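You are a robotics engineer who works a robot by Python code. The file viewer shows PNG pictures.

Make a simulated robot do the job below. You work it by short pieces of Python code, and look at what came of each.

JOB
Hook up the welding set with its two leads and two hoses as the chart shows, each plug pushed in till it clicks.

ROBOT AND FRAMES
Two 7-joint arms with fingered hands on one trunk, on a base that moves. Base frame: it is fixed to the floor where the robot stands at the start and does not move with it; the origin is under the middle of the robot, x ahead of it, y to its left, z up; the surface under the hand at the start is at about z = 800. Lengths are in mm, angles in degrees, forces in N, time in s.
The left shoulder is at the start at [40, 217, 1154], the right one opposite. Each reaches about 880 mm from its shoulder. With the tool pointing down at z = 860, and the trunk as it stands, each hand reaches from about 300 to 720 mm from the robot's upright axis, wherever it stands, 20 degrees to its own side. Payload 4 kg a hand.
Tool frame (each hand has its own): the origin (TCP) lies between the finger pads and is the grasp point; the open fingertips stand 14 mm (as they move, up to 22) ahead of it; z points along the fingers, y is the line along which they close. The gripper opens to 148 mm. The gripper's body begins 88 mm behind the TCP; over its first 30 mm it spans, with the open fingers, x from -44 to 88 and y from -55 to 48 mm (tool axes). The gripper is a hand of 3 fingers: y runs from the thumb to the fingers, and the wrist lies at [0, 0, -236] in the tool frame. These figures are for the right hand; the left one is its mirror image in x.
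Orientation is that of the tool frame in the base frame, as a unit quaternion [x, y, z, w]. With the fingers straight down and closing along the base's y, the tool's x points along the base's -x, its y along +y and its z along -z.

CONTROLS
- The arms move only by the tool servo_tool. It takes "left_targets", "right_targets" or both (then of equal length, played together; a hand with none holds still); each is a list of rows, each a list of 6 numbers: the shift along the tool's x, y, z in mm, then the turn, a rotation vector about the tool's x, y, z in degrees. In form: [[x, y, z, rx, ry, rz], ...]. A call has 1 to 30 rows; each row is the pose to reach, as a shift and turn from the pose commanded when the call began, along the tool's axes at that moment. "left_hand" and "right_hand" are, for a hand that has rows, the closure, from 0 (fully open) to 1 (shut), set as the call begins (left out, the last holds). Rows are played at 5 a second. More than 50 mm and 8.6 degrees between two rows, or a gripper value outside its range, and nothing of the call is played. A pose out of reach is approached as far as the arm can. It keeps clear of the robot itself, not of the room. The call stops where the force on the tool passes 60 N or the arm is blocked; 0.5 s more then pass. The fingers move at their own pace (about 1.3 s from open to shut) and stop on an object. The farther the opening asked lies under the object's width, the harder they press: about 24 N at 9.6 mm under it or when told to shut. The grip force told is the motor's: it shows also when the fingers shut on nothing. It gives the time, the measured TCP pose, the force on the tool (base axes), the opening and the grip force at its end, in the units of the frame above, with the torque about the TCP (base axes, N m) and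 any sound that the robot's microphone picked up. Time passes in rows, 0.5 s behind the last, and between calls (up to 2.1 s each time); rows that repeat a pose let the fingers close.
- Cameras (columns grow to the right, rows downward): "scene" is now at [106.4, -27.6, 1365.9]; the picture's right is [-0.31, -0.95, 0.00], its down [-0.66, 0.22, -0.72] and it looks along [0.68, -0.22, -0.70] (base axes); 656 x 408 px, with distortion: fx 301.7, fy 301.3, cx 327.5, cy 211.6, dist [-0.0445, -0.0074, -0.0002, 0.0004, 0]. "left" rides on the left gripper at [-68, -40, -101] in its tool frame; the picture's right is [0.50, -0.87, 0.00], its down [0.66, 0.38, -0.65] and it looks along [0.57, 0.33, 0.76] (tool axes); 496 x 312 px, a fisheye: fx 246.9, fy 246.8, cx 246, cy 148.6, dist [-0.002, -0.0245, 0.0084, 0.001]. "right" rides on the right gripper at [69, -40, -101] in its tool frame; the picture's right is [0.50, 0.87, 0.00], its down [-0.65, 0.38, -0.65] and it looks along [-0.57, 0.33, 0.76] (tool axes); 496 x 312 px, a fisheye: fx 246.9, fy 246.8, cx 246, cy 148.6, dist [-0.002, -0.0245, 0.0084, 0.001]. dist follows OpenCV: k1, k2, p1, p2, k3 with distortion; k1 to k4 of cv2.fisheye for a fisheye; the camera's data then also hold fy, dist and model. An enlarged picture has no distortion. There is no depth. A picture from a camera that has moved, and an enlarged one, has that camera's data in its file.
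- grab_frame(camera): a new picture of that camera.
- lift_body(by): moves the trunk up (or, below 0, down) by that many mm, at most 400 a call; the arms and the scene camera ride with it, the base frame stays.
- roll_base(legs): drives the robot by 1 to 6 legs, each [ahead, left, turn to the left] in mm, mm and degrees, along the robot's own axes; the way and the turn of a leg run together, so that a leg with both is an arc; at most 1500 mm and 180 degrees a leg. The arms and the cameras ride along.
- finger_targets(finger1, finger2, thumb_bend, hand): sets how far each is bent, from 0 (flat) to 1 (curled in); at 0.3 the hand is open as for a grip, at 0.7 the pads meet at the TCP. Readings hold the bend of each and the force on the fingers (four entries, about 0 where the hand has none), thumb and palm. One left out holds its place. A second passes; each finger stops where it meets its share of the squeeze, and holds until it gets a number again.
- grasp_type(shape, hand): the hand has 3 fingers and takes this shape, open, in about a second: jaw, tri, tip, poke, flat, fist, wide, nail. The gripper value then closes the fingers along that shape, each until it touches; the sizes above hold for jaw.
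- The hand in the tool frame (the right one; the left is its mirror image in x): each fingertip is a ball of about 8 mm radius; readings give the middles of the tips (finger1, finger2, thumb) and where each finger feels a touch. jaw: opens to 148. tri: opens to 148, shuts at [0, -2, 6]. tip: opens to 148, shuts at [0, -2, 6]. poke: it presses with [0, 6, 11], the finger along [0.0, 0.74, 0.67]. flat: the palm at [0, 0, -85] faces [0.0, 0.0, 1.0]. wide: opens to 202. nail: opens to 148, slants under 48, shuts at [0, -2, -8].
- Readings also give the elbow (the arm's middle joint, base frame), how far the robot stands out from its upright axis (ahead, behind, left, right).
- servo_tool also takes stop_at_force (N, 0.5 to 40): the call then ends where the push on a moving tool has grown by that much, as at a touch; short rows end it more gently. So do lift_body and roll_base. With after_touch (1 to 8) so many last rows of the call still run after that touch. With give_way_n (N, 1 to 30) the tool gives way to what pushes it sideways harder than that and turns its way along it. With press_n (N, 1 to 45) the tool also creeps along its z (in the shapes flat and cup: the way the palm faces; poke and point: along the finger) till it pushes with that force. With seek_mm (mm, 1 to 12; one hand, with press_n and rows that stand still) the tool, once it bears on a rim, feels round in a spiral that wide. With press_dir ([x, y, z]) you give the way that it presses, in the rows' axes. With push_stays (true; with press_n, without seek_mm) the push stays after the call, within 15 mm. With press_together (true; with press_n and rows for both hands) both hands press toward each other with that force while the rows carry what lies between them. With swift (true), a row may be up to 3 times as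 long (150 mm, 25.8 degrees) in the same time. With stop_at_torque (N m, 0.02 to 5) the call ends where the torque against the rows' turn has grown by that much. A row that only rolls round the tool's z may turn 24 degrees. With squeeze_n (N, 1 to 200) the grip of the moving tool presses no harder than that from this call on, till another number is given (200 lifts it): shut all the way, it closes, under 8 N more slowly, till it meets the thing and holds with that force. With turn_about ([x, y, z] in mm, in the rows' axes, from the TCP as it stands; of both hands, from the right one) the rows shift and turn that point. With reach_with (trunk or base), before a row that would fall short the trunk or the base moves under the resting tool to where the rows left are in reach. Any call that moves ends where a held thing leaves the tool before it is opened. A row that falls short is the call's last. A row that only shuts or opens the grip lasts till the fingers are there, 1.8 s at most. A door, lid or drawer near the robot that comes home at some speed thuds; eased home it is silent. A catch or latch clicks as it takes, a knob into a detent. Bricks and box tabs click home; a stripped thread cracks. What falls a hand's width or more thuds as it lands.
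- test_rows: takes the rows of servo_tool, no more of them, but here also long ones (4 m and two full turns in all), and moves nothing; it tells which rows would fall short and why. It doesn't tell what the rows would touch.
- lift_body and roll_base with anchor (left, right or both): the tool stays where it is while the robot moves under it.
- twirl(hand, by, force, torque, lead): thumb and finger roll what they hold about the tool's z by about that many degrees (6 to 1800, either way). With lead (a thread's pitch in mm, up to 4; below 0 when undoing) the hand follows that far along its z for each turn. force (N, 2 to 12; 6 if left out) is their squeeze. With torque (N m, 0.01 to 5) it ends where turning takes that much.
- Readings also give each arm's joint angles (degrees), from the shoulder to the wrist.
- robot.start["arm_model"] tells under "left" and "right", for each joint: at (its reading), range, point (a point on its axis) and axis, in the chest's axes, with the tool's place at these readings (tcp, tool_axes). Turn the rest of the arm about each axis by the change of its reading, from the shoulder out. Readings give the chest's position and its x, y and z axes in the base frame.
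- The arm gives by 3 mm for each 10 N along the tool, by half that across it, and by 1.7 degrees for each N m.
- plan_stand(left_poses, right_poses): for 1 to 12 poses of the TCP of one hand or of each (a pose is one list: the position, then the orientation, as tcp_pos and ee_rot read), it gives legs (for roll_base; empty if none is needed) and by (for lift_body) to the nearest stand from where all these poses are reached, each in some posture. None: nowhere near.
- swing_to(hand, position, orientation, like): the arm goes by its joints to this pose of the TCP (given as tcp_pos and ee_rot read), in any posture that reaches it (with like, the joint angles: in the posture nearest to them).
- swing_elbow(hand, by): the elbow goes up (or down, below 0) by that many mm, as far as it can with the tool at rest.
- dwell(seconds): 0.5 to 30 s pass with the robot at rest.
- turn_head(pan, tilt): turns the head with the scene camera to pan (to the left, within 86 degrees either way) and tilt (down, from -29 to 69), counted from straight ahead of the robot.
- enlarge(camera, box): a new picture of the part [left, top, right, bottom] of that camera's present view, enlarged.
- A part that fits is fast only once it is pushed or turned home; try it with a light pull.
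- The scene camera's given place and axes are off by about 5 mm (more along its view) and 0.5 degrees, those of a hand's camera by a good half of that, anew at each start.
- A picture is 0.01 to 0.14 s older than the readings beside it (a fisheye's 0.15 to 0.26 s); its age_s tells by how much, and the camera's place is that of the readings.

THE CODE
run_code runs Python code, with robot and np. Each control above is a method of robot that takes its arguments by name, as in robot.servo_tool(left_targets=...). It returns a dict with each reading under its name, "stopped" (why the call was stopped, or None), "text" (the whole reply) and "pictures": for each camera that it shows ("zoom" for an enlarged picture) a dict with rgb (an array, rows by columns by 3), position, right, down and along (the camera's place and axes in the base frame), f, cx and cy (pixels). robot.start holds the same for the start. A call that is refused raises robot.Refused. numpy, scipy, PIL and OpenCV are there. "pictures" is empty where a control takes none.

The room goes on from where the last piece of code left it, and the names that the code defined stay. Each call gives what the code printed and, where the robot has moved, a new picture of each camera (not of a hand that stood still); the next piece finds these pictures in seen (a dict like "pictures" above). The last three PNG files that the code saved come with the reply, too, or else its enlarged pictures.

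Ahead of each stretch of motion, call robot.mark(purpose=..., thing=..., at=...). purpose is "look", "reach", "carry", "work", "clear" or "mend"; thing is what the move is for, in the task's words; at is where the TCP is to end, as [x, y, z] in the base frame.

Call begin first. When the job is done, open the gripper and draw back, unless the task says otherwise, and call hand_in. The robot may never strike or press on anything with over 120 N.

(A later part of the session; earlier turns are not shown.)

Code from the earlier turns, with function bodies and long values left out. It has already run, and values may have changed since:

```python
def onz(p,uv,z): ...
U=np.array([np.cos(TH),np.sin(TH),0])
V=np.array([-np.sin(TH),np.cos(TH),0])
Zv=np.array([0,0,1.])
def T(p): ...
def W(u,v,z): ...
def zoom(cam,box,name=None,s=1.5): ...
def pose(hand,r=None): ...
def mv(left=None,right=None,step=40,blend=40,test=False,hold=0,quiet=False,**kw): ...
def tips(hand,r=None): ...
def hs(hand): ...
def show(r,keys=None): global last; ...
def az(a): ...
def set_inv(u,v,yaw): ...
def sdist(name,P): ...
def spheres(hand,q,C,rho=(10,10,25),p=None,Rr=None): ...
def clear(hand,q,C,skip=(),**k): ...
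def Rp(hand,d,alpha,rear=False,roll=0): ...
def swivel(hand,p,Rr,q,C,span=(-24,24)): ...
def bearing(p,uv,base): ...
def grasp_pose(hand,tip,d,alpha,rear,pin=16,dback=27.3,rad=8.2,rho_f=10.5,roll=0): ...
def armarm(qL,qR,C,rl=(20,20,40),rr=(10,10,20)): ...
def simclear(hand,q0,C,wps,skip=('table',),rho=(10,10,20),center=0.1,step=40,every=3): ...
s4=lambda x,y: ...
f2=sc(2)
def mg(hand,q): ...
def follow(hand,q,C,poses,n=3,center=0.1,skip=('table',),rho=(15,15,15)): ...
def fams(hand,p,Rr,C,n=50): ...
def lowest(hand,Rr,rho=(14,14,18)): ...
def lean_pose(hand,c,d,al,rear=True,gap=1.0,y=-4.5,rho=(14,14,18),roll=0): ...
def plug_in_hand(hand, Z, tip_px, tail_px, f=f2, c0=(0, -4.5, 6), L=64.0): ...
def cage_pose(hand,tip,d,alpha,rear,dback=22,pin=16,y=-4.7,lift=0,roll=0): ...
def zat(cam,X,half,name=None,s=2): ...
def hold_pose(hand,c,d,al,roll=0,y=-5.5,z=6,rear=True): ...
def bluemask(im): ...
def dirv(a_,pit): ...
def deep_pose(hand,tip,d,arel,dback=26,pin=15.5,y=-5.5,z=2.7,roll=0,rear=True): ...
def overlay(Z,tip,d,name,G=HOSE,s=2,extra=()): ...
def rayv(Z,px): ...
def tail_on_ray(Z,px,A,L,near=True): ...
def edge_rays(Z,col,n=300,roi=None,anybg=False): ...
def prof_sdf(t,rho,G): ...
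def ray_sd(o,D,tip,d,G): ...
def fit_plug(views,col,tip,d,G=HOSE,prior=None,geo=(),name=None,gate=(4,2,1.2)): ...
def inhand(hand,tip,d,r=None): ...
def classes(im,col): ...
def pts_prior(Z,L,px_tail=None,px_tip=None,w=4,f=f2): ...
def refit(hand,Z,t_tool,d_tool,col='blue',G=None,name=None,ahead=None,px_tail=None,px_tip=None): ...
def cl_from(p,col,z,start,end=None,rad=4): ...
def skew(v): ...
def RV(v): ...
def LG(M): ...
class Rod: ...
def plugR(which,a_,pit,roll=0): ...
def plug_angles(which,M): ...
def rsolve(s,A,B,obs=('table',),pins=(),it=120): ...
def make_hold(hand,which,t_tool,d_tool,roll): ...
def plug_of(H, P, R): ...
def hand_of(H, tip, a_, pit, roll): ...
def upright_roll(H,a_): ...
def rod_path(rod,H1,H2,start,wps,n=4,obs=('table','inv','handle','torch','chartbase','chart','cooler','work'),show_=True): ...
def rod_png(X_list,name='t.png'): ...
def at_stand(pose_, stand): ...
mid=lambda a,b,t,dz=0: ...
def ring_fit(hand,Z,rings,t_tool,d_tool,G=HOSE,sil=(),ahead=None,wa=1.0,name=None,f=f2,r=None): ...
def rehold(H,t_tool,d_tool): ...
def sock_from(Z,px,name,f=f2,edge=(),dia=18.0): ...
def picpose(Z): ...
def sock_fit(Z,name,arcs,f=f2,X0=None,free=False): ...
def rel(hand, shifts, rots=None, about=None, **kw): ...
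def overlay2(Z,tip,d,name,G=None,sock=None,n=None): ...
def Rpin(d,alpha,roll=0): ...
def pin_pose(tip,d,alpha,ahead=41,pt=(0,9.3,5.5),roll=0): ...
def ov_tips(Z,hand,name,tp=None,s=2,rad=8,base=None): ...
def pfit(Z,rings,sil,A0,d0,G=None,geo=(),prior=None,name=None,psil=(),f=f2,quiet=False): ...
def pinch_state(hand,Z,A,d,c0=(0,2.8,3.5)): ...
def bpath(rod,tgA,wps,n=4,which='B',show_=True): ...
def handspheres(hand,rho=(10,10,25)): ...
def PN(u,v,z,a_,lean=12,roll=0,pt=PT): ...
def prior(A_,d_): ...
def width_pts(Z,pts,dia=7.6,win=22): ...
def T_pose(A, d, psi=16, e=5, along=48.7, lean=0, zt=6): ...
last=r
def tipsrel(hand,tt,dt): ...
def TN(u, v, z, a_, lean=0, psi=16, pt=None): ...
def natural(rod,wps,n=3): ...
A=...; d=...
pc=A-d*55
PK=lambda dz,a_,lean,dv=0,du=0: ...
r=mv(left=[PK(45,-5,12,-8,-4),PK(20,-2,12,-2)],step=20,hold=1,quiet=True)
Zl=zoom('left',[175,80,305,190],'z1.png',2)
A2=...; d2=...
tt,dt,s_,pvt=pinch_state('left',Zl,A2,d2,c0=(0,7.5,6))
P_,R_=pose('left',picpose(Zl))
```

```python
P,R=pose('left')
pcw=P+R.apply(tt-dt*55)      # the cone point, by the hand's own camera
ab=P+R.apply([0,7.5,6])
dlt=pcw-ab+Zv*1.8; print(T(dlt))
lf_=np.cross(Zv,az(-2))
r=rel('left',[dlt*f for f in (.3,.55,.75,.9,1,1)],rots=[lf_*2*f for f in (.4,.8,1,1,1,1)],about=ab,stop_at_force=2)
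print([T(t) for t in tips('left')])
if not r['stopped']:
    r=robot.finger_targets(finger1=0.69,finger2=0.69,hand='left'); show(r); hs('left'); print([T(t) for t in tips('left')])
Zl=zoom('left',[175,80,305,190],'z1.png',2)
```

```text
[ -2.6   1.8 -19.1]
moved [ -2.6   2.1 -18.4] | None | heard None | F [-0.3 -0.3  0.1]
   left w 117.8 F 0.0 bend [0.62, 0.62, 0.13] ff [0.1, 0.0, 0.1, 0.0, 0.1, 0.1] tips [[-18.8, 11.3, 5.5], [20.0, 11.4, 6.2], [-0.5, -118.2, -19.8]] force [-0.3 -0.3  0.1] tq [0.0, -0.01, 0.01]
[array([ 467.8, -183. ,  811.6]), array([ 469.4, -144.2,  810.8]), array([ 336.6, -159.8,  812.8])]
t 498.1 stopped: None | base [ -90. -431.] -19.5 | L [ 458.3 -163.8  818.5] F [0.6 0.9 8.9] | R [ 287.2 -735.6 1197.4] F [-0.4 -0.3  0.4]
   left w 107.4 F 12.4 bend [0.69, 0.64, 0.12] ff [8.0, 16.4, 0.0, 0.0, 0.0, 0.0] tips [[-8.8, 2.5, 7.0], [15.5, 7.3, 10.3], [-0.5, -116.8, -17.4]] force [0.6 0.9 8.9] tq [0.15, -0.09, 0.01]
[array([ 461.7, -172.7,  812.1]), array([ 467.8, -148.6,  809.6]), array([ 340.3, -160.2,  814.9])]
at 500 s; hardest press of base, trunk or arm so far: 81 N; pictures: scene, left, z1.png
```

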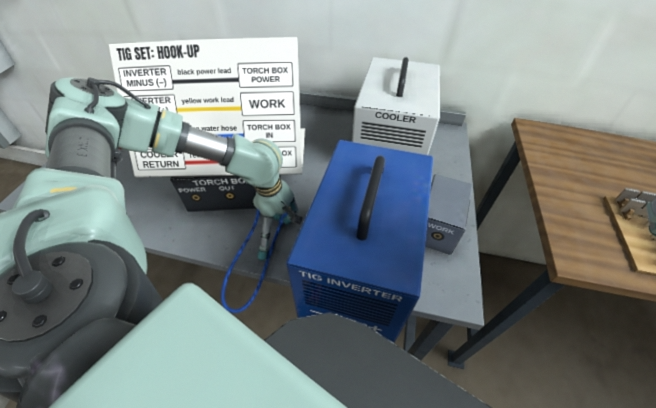

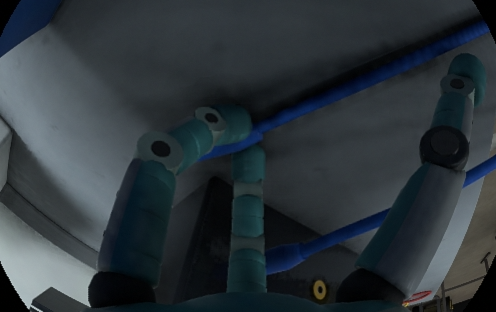

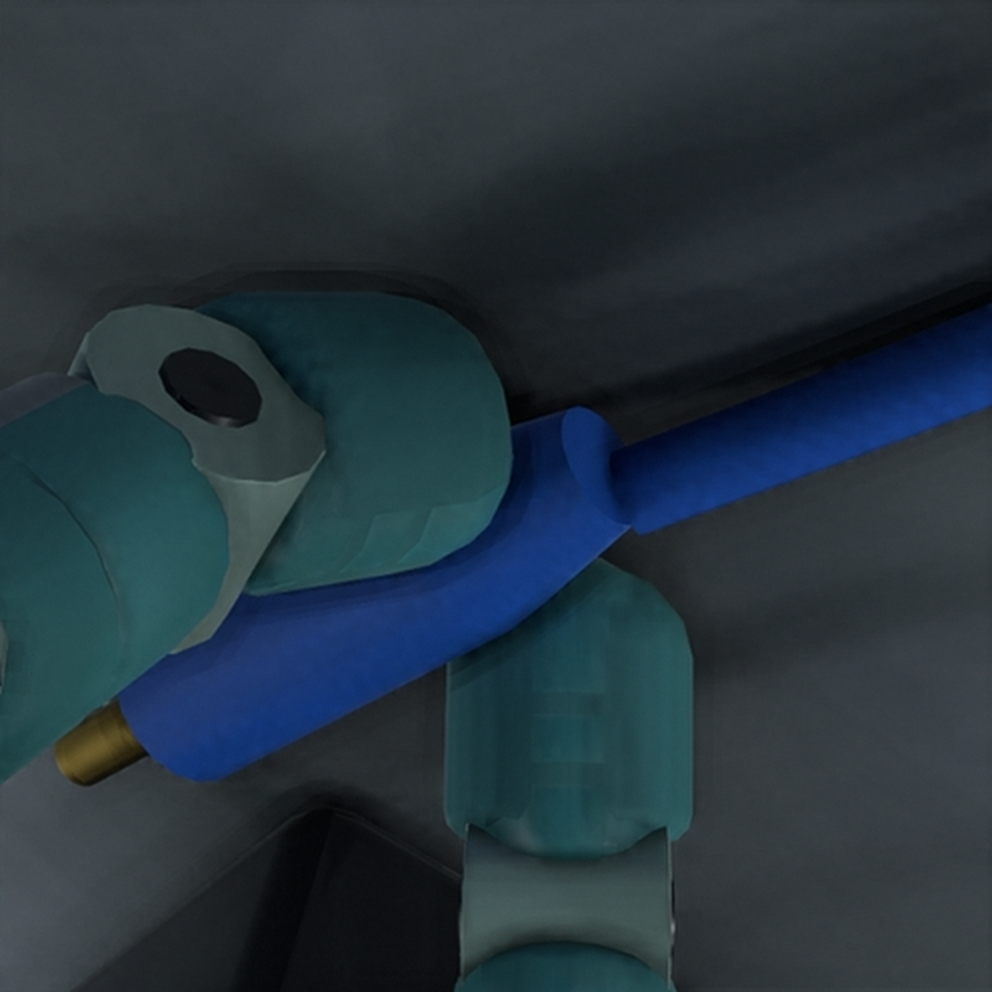

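```python
A3,d3,g=pfit(Zl,{'tail':[(563,422),(570,470),(598,511),(625,527),(578,405)],'face':[(125,710),(150,755),(175,775),(205,781)],'tip':[(52,745),(66,773),(88,785)]},[(300,736),(440,664)],A2,d2,name='z2.png')
tt,dt,s_,pvt=pinch_state('left',Zl,A3,d3,c0=(3,5,8))
tipsrel('left',tt,dt)
ov_tips(Zl,'left','z3.png',base='z2.png')
Zs=zoom('scene',[205,165,325,325],'z1.png',2)
```

```text
pfit rms 0.16 tip [ 519.7 -155.4  812.5] az 6.1 pitch 4.1 {}
  in hand: tip [11.2 57.7 15.4] a_rel 6.1 yaw 8.1 ahead 53.8 pivot [3.6 4.7 9.7]
   behind tip 58.0 left -11.9 above 2.2
   behind tip 49.5 left 11.4 above -0.2
   behind tip 176.9 left 13.3 above 14.0
at 501 s; hardest press of base, trunk or arm so far: 81 N; pictures: z2.png, z3.png, z1.png
```

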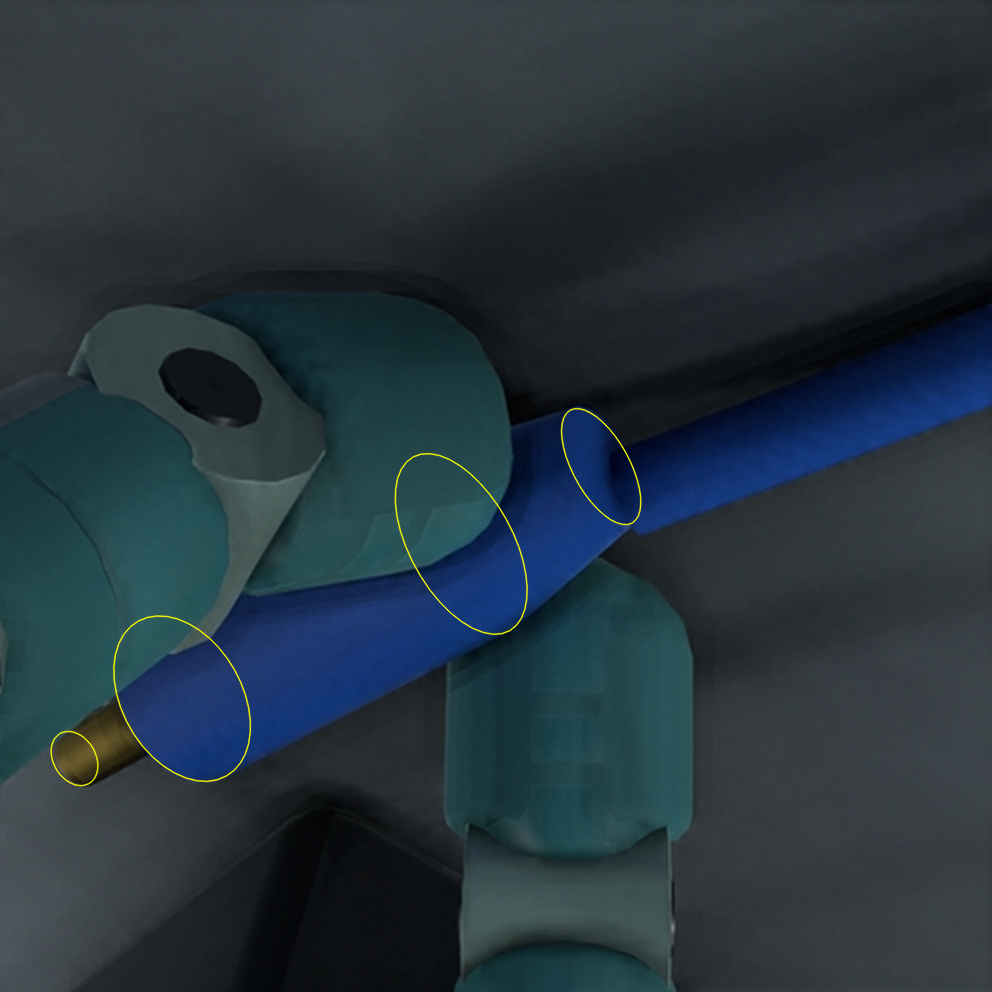

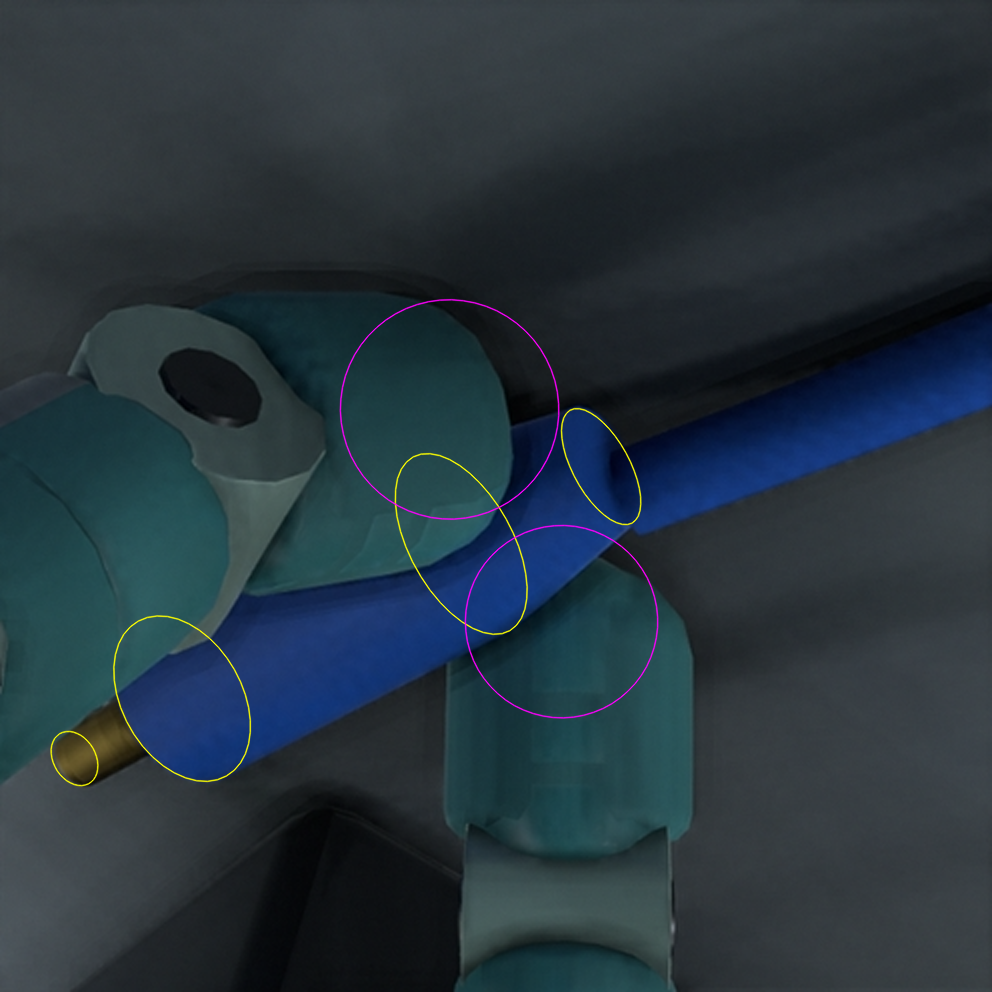

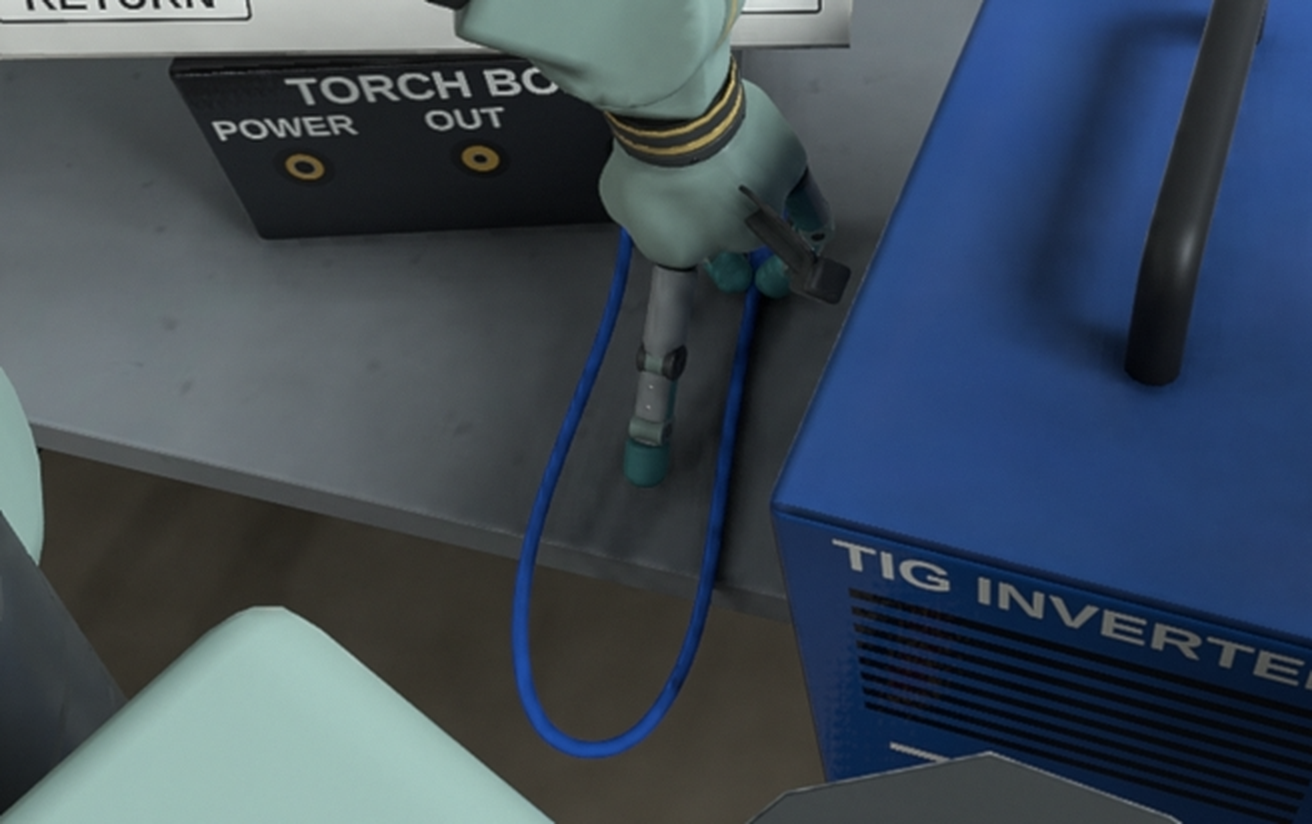

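```python
robot.mark(purpose='carry',thing='blue hose plug',at=[float(x) for x in PN(650,-345,863,-10)[0]])
r=rel('left',[Zv*3,Zv*7,Zv*12,Zv*12])
Zl=zoom('left',[175,80,305,190],'z1.png',2)
```

```text
moved [-1.1  0.8  8. ] | None | heard None | F [ 1.2  0.2 -0.1]
   left w 114.4 F 0.1 bend [0.69, 0.72, 0.15] ff [0.0, 0.0, 0.1, 0.0, 0.1, 0.0] tips [[-6.1, 8.4, 5.8], [2.5, -1.9, 5.9], [0.3, -118.3, -19.6]] force [ 1.2  0.2 -0.1] tq [0.04, 0.03, 0.01]
at 503 s; hardest press of base, trunk or arm so far: 81 N; pictures: scene, left, z1.png
```

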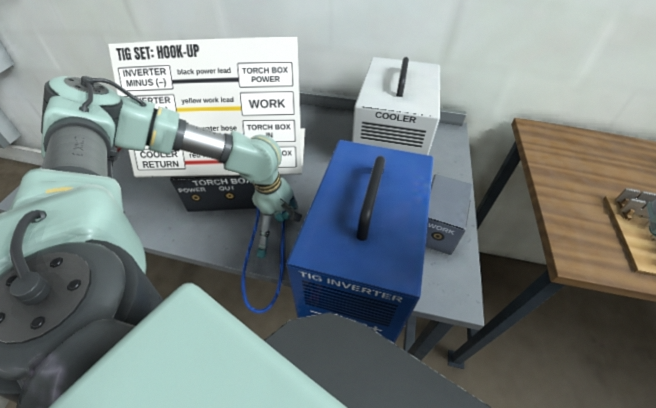

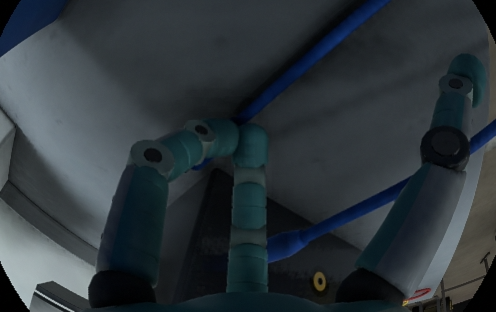

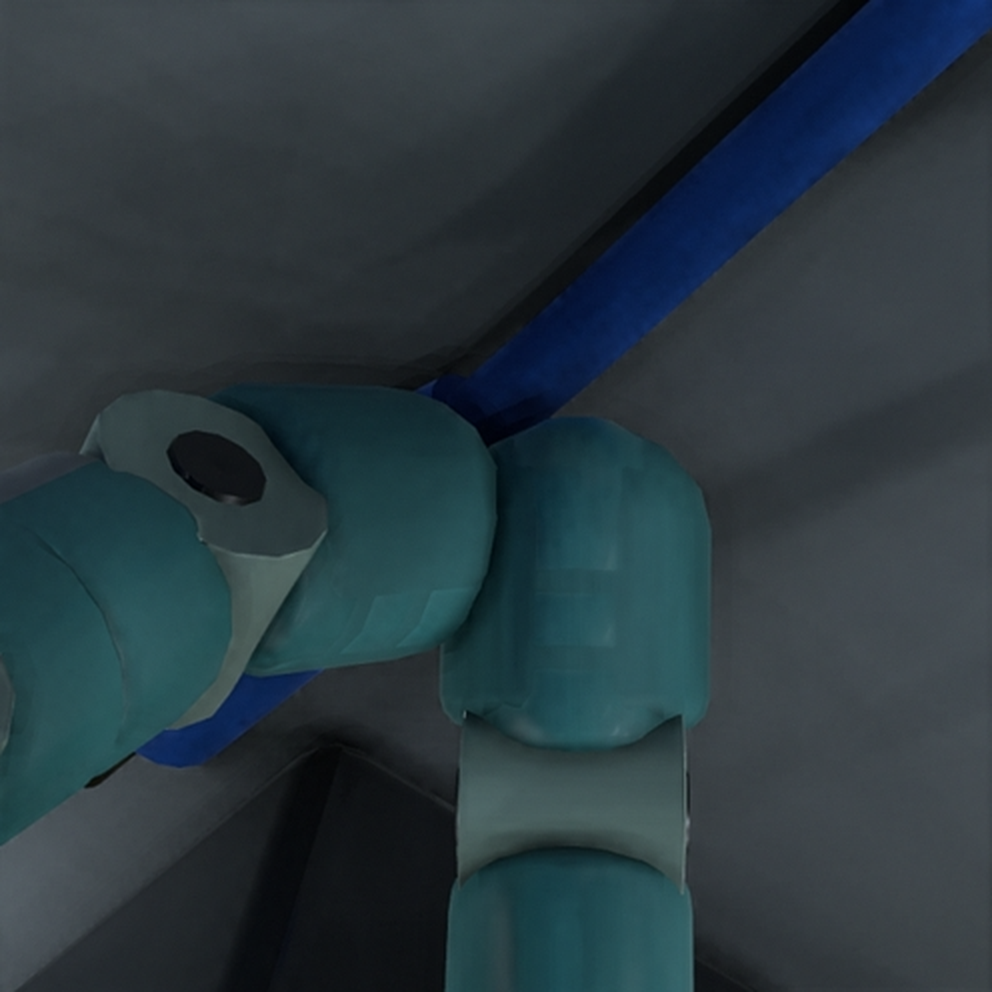

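```python
robot.mark(purpose='mend',thing='blue hose plug',at=[float(x) for x in PN(482,-163,809,0)[0]])
r=robot.finger_targets(finger1=0.625,finger2=0.625,hand='left'); show(r); hs('left'); print([T(t) for t in tips('left')])
Zl=zoom('left',[175,80,305,190],'z1.png',2)
```

```text
t 503.8 stopped: None | base [ -90. -431.] -19.5 | L [ 457.4 -162.8  826.9] F [ 0.3 -0.5  0.2] | R [ 286.6 -734.9 1198.1] F [0.4 0.4 0.1]
   left w 118.3 F 0.0 bend [0.62, 0.64, 0.15] ff [0.0, 0.1, 0.0, 0.0, 0.0, 0.0] tips [[-18.7, 10.8, 6.4], [15.8, 8.6, 5.9], [0.3, -118.3, -19.6]] force [ 0.3 -0.5  0.2] tq [0.0, 0.0, -0.03]
[array([ 468.6, -181.9,  822.6]), array([ 467.4, -147.3,  822.5]), array([ 337.6, -158.5,  825.5])]
at 504 s; hardest press of base, trunk or arm so far: 81 N; pictures: scene, left, z1.png
```

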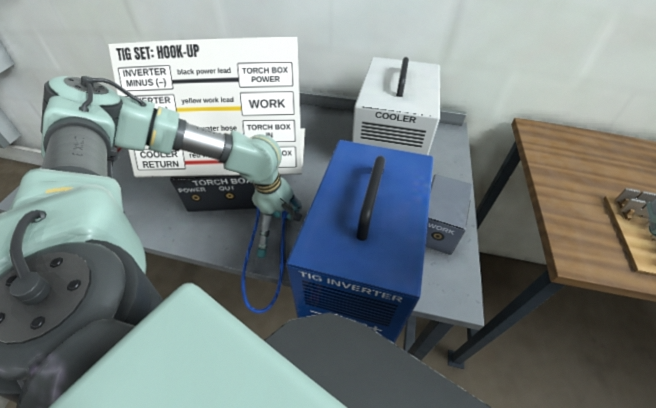

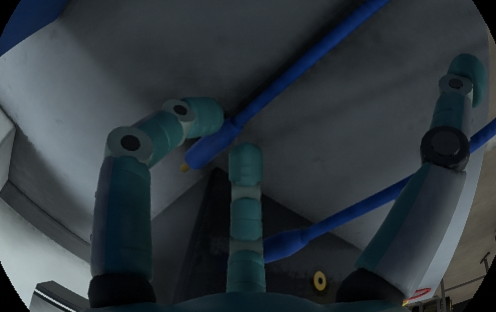

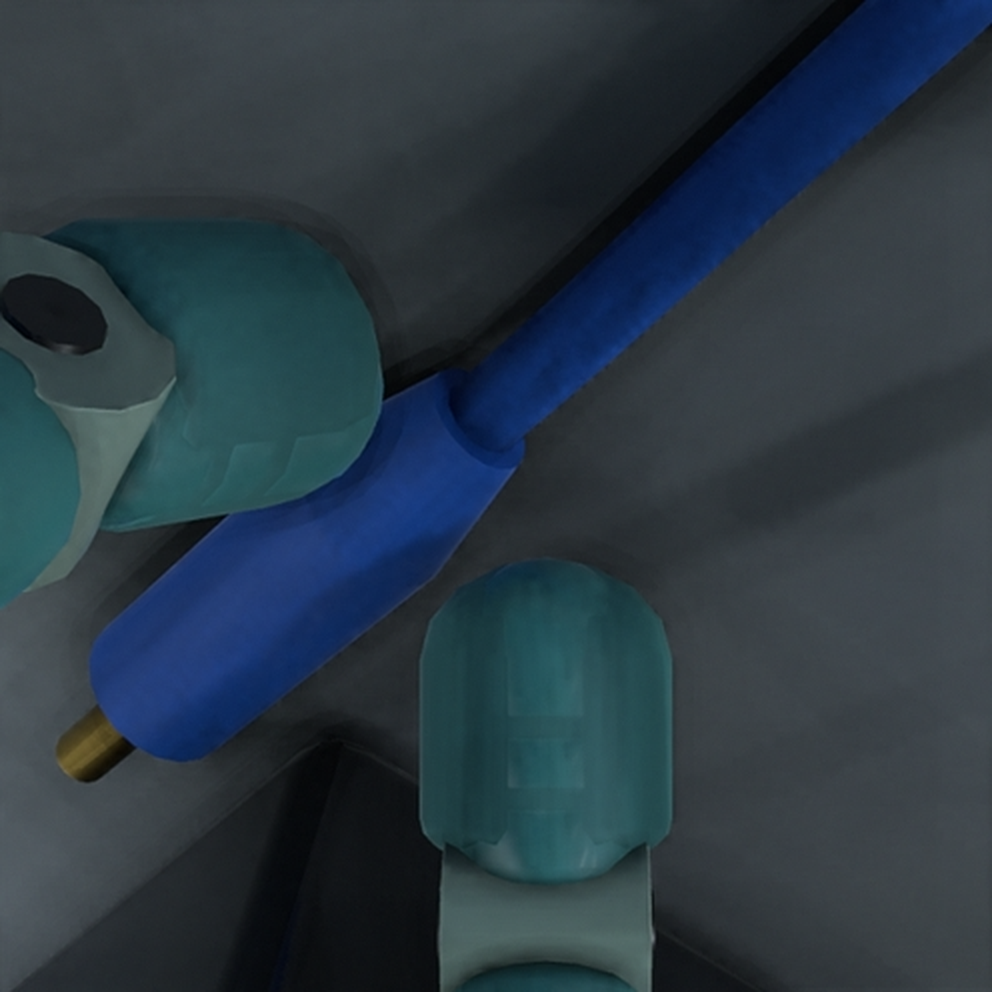

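```python
A4,d4,g=pfit(Zl,{'tail':[(440,385),(447,425),(478,458),(512,468)],'cone':[(436,575)],'face':[(91,665),(105,712),(140,750),(185,761)],'tip':[(56,752),(66,773),(88,783)]},[(200,540),(125,612),(380,622),(260,718)],A3+U*8,az(15),name='z2.png')
tt,dt,s_,pvt=pinch_state('left',Zl,A4,d4,c0=(0,7.5,6))
tipsrel('left',tt,dt)
print(T(A4-d4*40), T(A4-d4*48.6),T(A4-d4*62.7))
Zw=zoom('left',[215,205,315,285],'z3.png',2)
```

```text
pfit rms 0.11 tip [ 529.9 -148.   813.4] az 14.3 pitch 5.3 {}
  in hand: tip [18.6 66.4 25.9] a_rel 4.3 yaw 16.3 ahead 63.1 pivot [ 0.9  6.  21.1]
   behind tip 65.2 left -20.1 above 14.6
   behind tip 57.6 left 13.6 above 15.7
   behind tip 185.3 left 34.5 above 31.6
[ 491.3 -157.9  809.7] [ 483.  -160.   808.9] [ 469.4 -163.5  807.6]
at 504 s; hardest press of base, trunk or arm so far: 81 N; pictures: z2.png, z3.png
```

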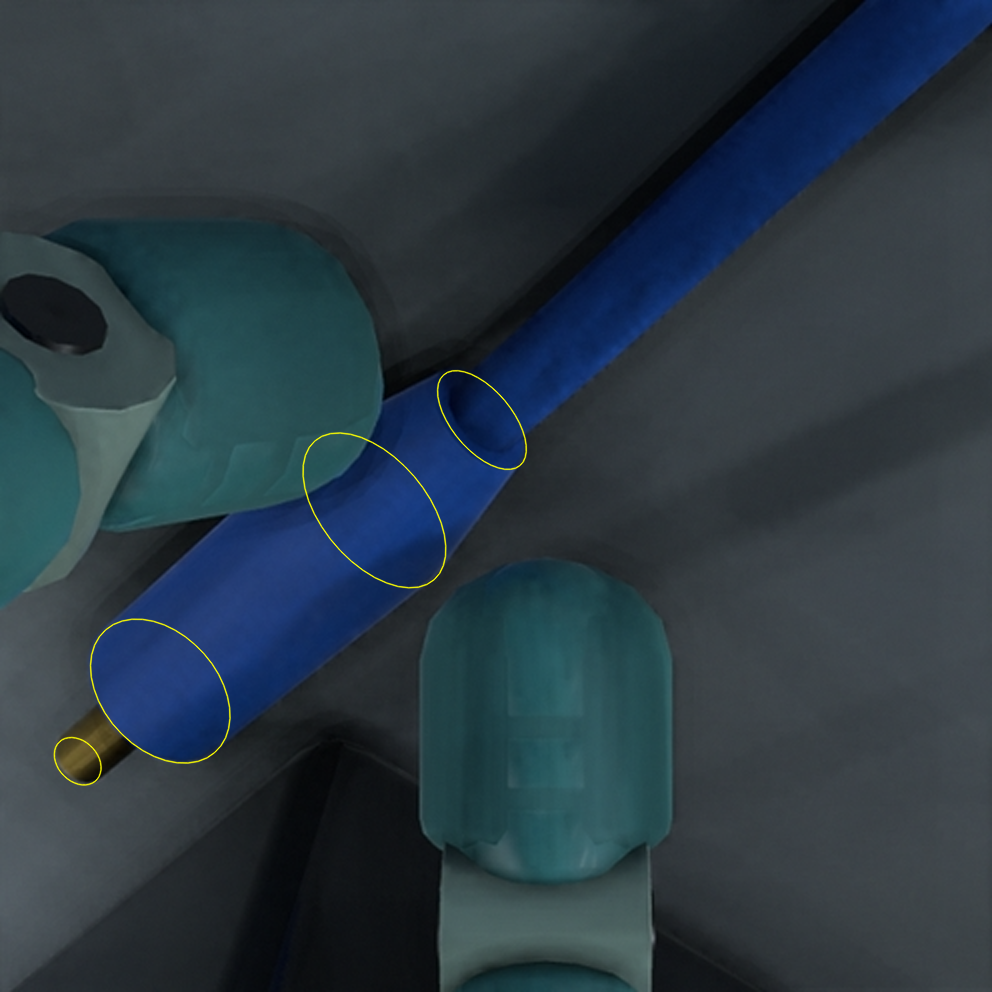

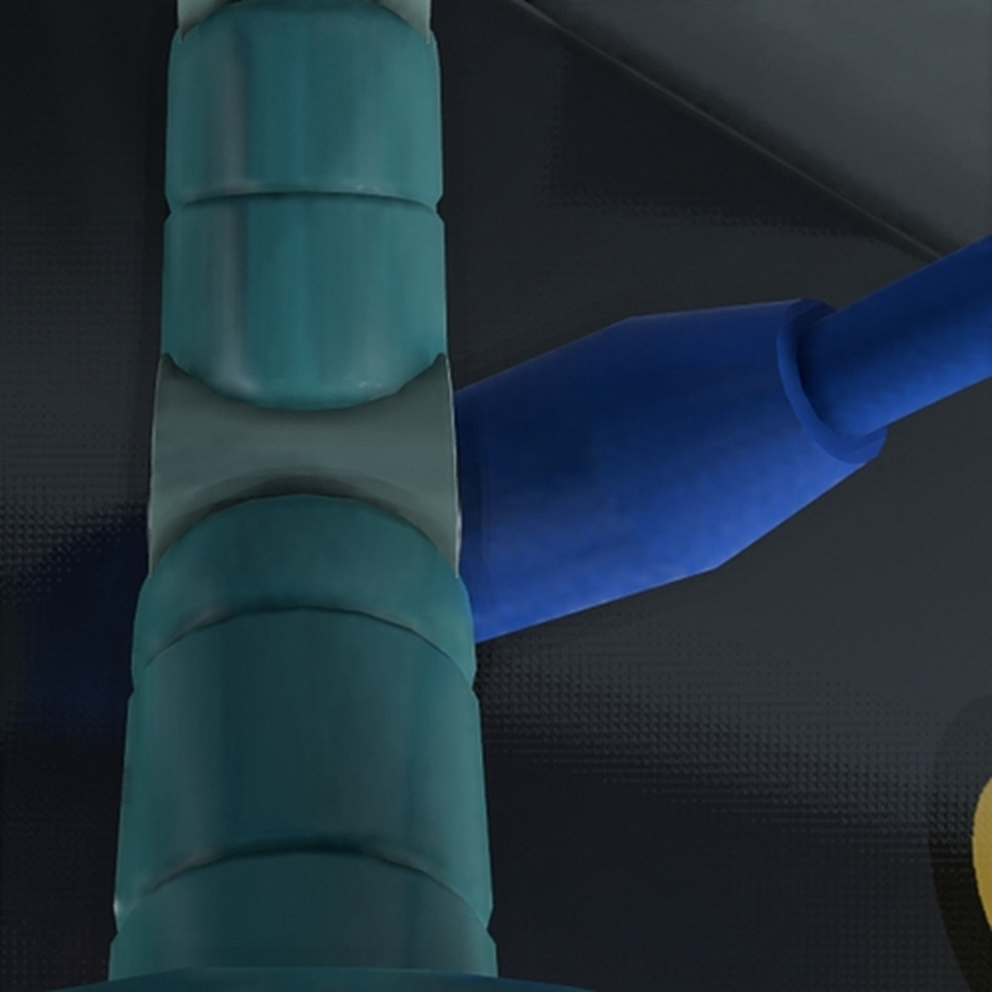

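```python
r=rel('left',[W(0,2,-6),W(1,2,-11),W(6,-6,-11),W(12,-15,-11),W(18,-24,-11),W(22,-30,-11),W(22,-27,-11),W(22,-27,-11)],stop_at_force=3)
print([T(t) for t in tips('left')])
Zl=zoom('left',[175,80,305,190],'z1.png',2)
```

```text
moved [ 22.5 -28.  -11. ] | None | heard None | F [ 0.3 -0.2  0.8]
   left w 118.3 F 0.0 bend [0.62, 0.62, 0.15] ff [0.0, 0.0, 0.1, 0.0, 0.0, 0.0] tips [[-18.9, 12.2, 6.2], [19.9, 11.1, 6.7], [0.3, -118.3, -19.6]] force [ 0.3 -0.2  0.8] tq [0.02, -0.01, 0.01]
[array([ 492.4, -210.2,  812. ]), array([ 492.6, -171.4,  811.2]), array([ 360.1, -186.6,  814.5])]
at 506 s; hardest press of base, trunk or arm so far: 81 N; pictures: scene, left, z1.png
```

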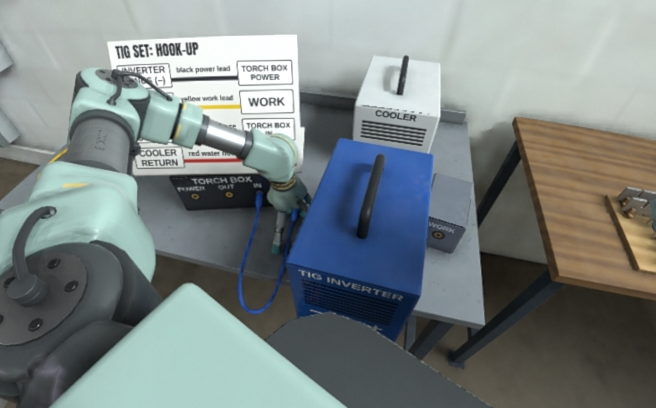

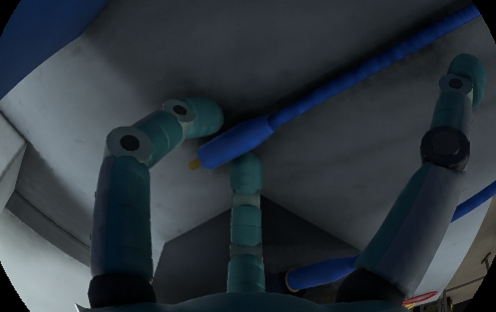

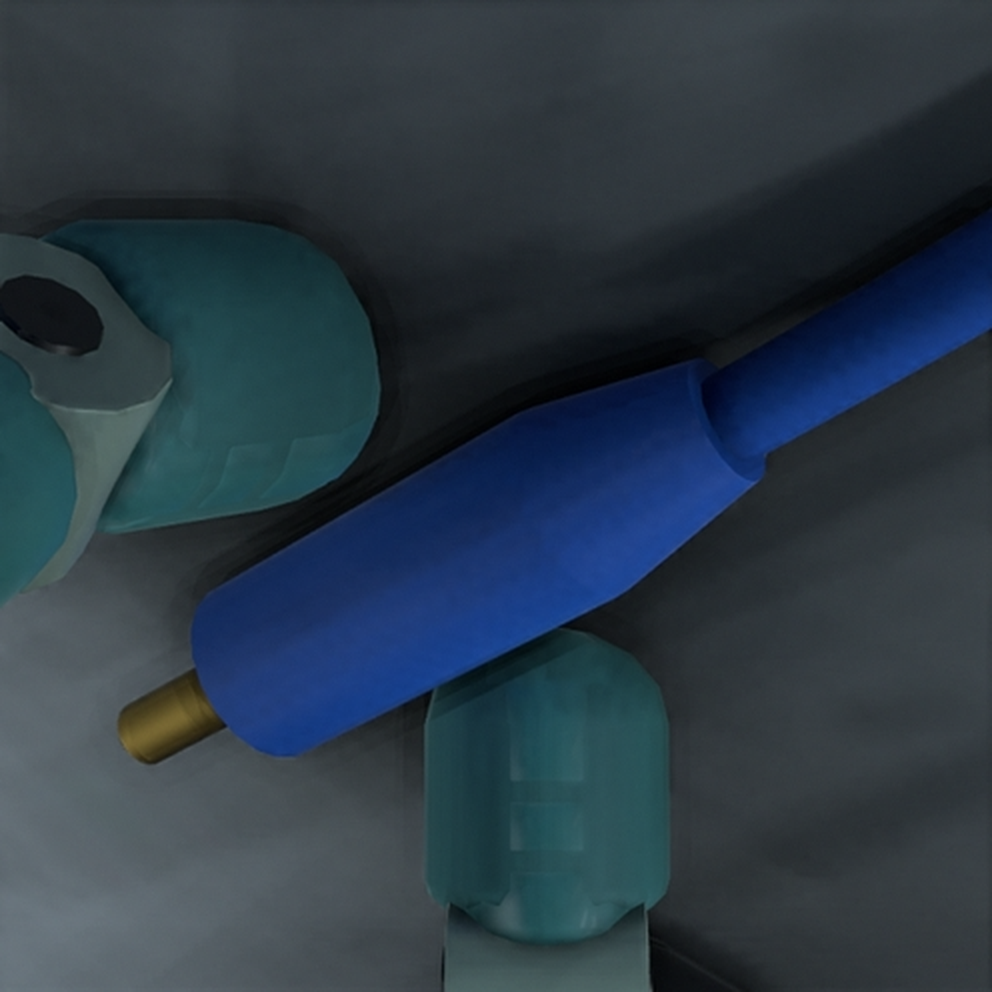

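```python
A5,d5,g=pfit(Zl,{'tail':[(689,370),(698,420),(722,463),(750,482)],'cone':[(522,412),(627,590)],'face':[(192,640),(210,700),(250,745),(285,757)],'tip':[(118,720),(128,750),(150,765)]},[(450,449),(270,553),(520,646),(370,722)],W(528,-180,813),az(5),name='z2.png')
tt,dt,s_,pvt=pinch_state('left',Zl,A5,d5,c0=(0,7.5,6))
tipsrel('left',tt,dt)
```

```text
pfit rms 0.12 tip [ 529.3 -183.9  812.9] az 5.1 pitch 4.8 {}
  in hand: tip [ 8.8 46.9 11. ] a_rel 5.1 yaw 7.1 ahead 40.4 pivot [3.8 6.9 7.4]
   behind tip 38.1 left -23.2 above 1.4
   behind tip 34.4 left 15.4 above 1.2
   behind tip 167.0 left 11.9 above 15.7
at 506 s; hardest press of base, trunk or arm so far: 81 N; pictures: z2.png
```

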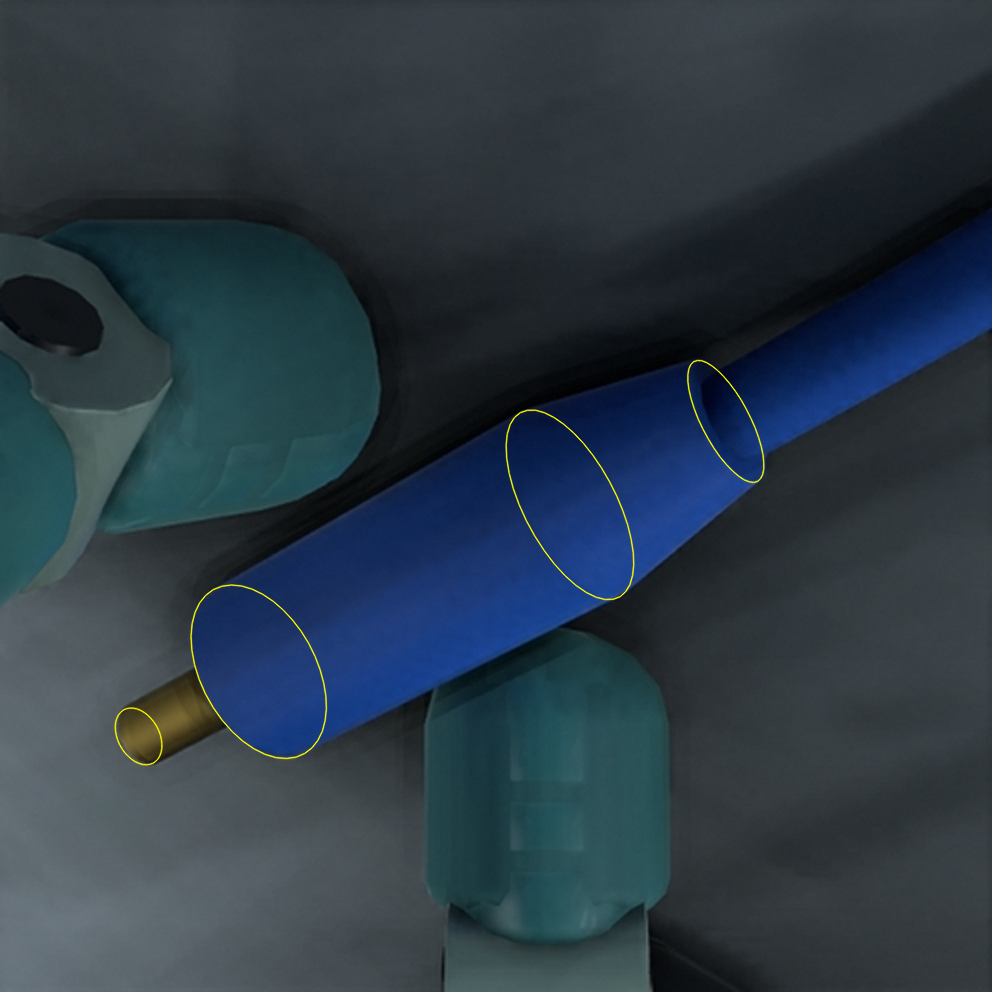

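```python
r=rel('left',[W(1.0,3,0.3)])
r=robot.finger_targets(finger1=0.73,finger2=0.73,hand='left'); show(r); hs('left'); print([T(t) for t in tips('left')])
Zl=zoom('left',[175,80,305,190],'z1.png',2)
```

```text
moved [-0.3  3.8 -1. ] | None | heard None | F [ 0.2 -0.9  0. ]
   left w 118.3 F 0.1 bend [0.62, 0.62, 0.15] ff [0.0, 0.0, 0.0, 0.0, 0.0, 0.1] tips [[-18.9, 12.2, 6.2], [19.9, 11.1, 6.7], [0.3, -118.3, -19.6]] force [ 0.2 -0.9  0. ] tq [-0.02, 0.02, -0.01]
t 508.0 stopped: None | base [ -90. -431.] -19.5 | L [ 480.4 -188.5  816.6] F [-0.1  0.7  1. ] | R [ 286.5 -735.  1198.2] F [-0.  -0.2 -0.4]
   left w 110.0 F 6.9 bend [0.67, 0.67, 0.15] ff [6.5, 7.2, 0.0, 0.0, 0.1, 0.1] tips [[-14.9, 4.6, 6.5], [13.0, 4.0, 6.6], [0.3, -118.3, -19.6]] force [-0.1  0.7  1. ] tq [0.04, -0.02, 0.02]
[array([ 485.6, -203.6,  811.1]), array([ 485.9, -175.7,  810.8]), array([ 360.6, -184.2,  815. ])]
at 508 s; hardest press of base, trunk or arm so far: 81 N; pictures: scene, left, z1.png
```

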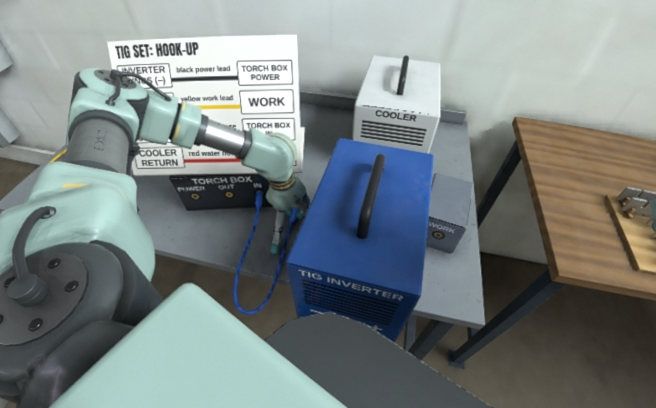

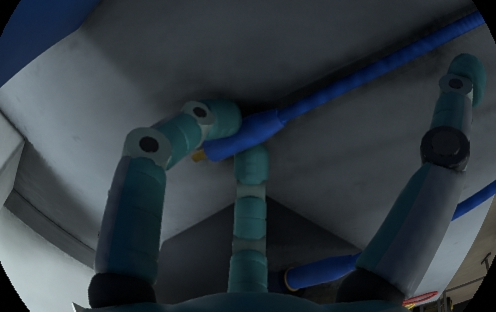

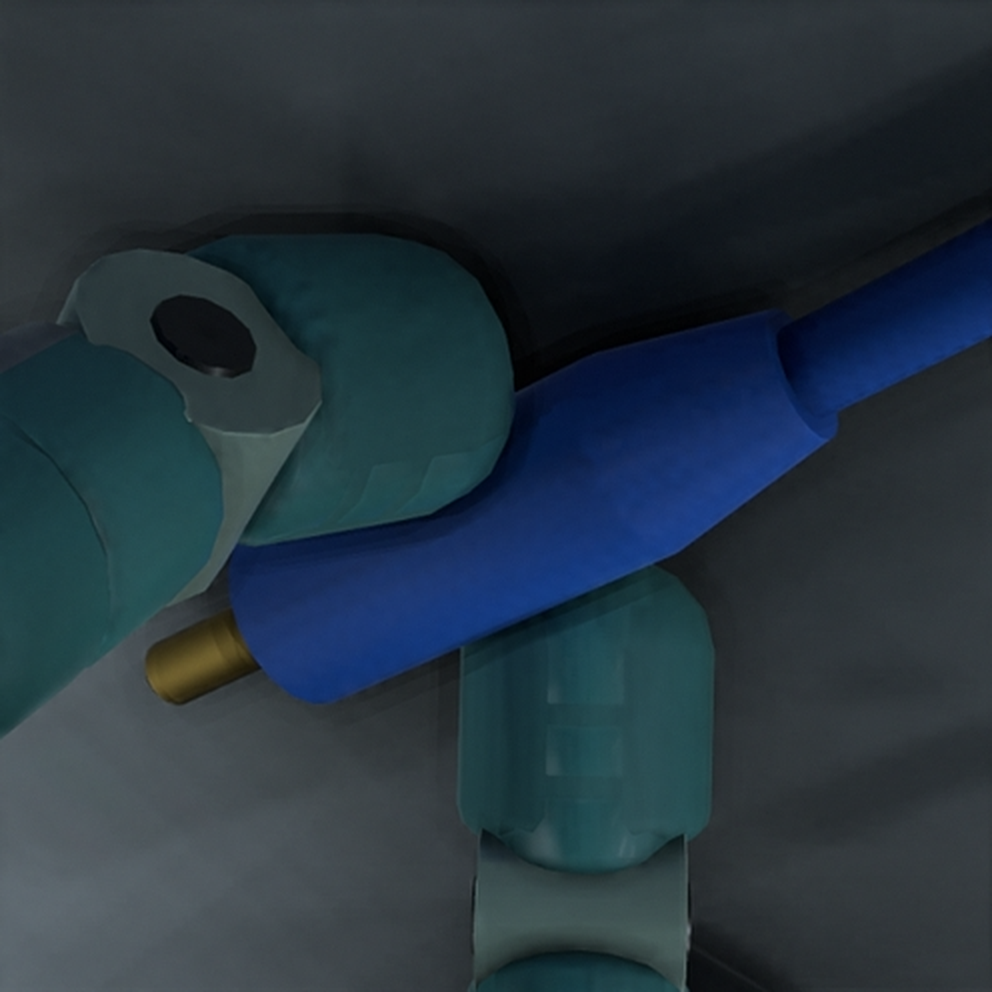

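```python
A6,d6,g=pfit(Zl,{'tail':[(769,322),(778,375),(800,420),(824,441)],'cone':[(598,351),(680,551)],'face':[(230,590),(246,645),(285,690),(320,703)],'tip':[(146,665),(155,690),(176,704)]},[(540,378),(600,586),(400,677)],A5,d5,name='z2.png')
tt,dt,s_,pvt=pinch_state('left',Zl,A6,d6,c0=(-1,4.3,6.5))
tipsrel('left',tt,dt)
```

```text
pfit rms 0.13 tip [ 523.  -186.2  811.9] az 2.9 pitch 2.8 {}
  in hand: tip [ 4.  39.9 10.7] a_rel 7.1 yaw 4.8 ahead 36.2 pivot [1.  4.2 6.3]
   behind tip 37.0 left -15.9 above -0.3
   behind tip 35.3 left 12.0 above -0.2
   behind tip 160.5 left 9.7 above 10.7
at 508 s; hardest press of base, trunk or arm so far: 81 N; pictures: z2.png
```

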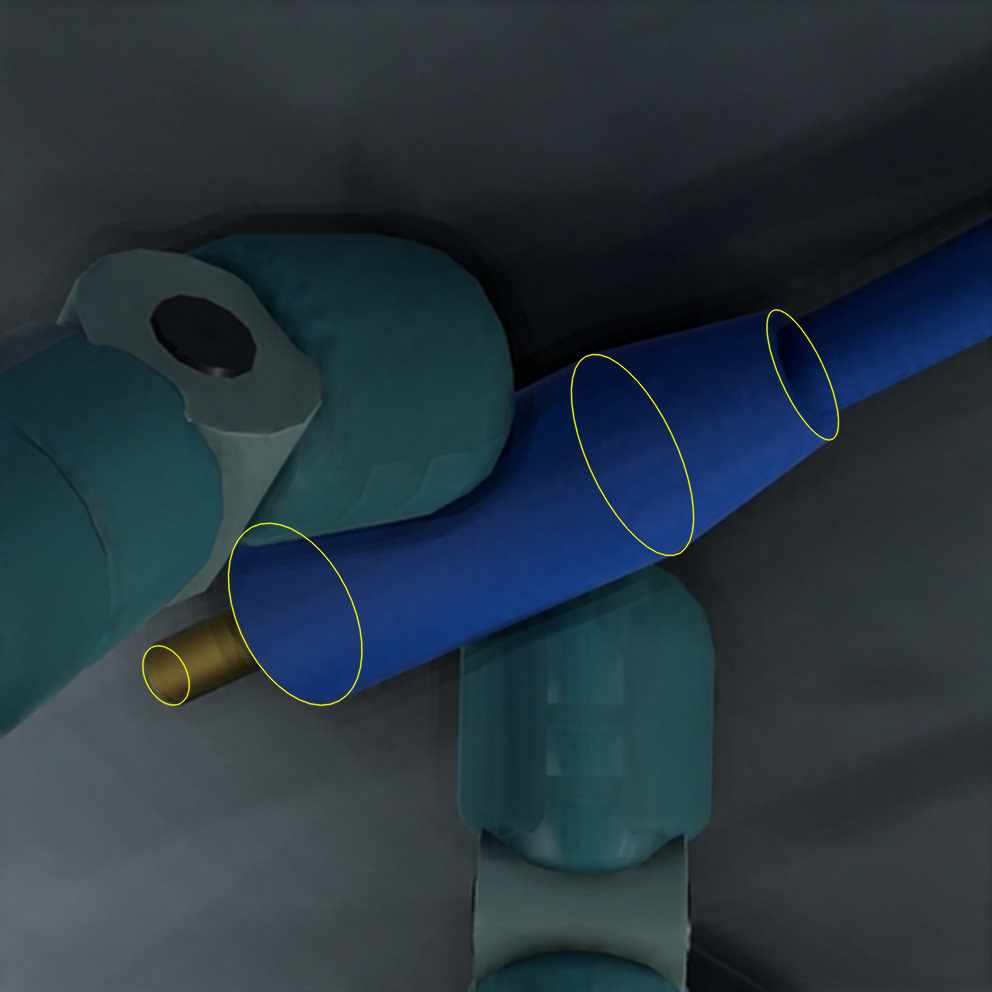

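```python
PT2=(-1,4.3,6.5)
PQ=lambda u,v,z,a_,lean=12,roll=0:PN(u,v,z,a_,lean,roll,pt=PT2)
P,R=pose('left'); print(T(P+R.apply(PT2)))
robot.mark(purpose='carry',thing='blue hose plug',at=[float(x) for x in PQ(672,-345,863,-10)[0]])
r=mv(left=[PQ(484,-191,822,-3,12),PQ(474,-203,862,-17,22)],step=14,blend=15,quiet=True); show(r); hs('left')
if not r['stopped'] and last['left_finger forces'][0]>4:
    r=robot.finger_targets(finger1=0.75,finger2=0.745,thumb_bend=0.33,hand='left'); show(r); hs('left')
Zl=zoom('left',[175,80,305,190],'z1.png',2)
Zw=zoom('left',[230,20,450,200],'z2.png',2)
```

```text
[ 485.7 -189.7  811. ]
left at [ 466.7 -198.   865.9] err [-1.5  2.1 -0.5] deg 0.2 elbow [ 254.1   42.5 1217.9] q [89.2, 74.1, -119.7, 117.5, 68.8, -59.6, 78.0]
t 509.7 stopped: None | base [ -90. -431.] -19.5 | L [ 466.7 -198.   865.9] F [0.2 0.3 0.1] | R [ 286.4 -734.9 1198.2] F [-0.1 -0.3  0.3]
   left w 110.7 F 6.3 bend [0.67, 0.66, 0.15] ff [6.7, 6.6, 0.1, 0.0, 0.1, 0.1] tips [[-13.2, 4.1, 7.2], [12.1, 5.0, 7.2], [0.3, -118.3, -19.6]] force [0.2 0.3 0.1] tq [0.02, -0.02, 0.02]
t 510.6 stopped: None | base [ -90. -431.] -19.5 | L [ 466.8 -198.2  865.8] F [-0.4  0.4 -0.7] | R [ 286.6 -734.9 1198.1] F [-0.7 -0.1 -0.7]
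   left w 69.2 F 9.7 bend [0.67, 0.67, 0.35] ff [9.6, 9.4, 0.0, 0.0, 0.0, 0.0] tips [[-12.7, 2.1, 6.1], [12.4, 2.0, 7.1], [-0.1, -81.1, 4.8]] force [-0.4  0.4 -0.7] tq [0.01, -0.01, 0.0]
at 511 s; hardest press of base, trunk or arm so far: 81 N; pictures: scene, left, z1.png, z2.png
```

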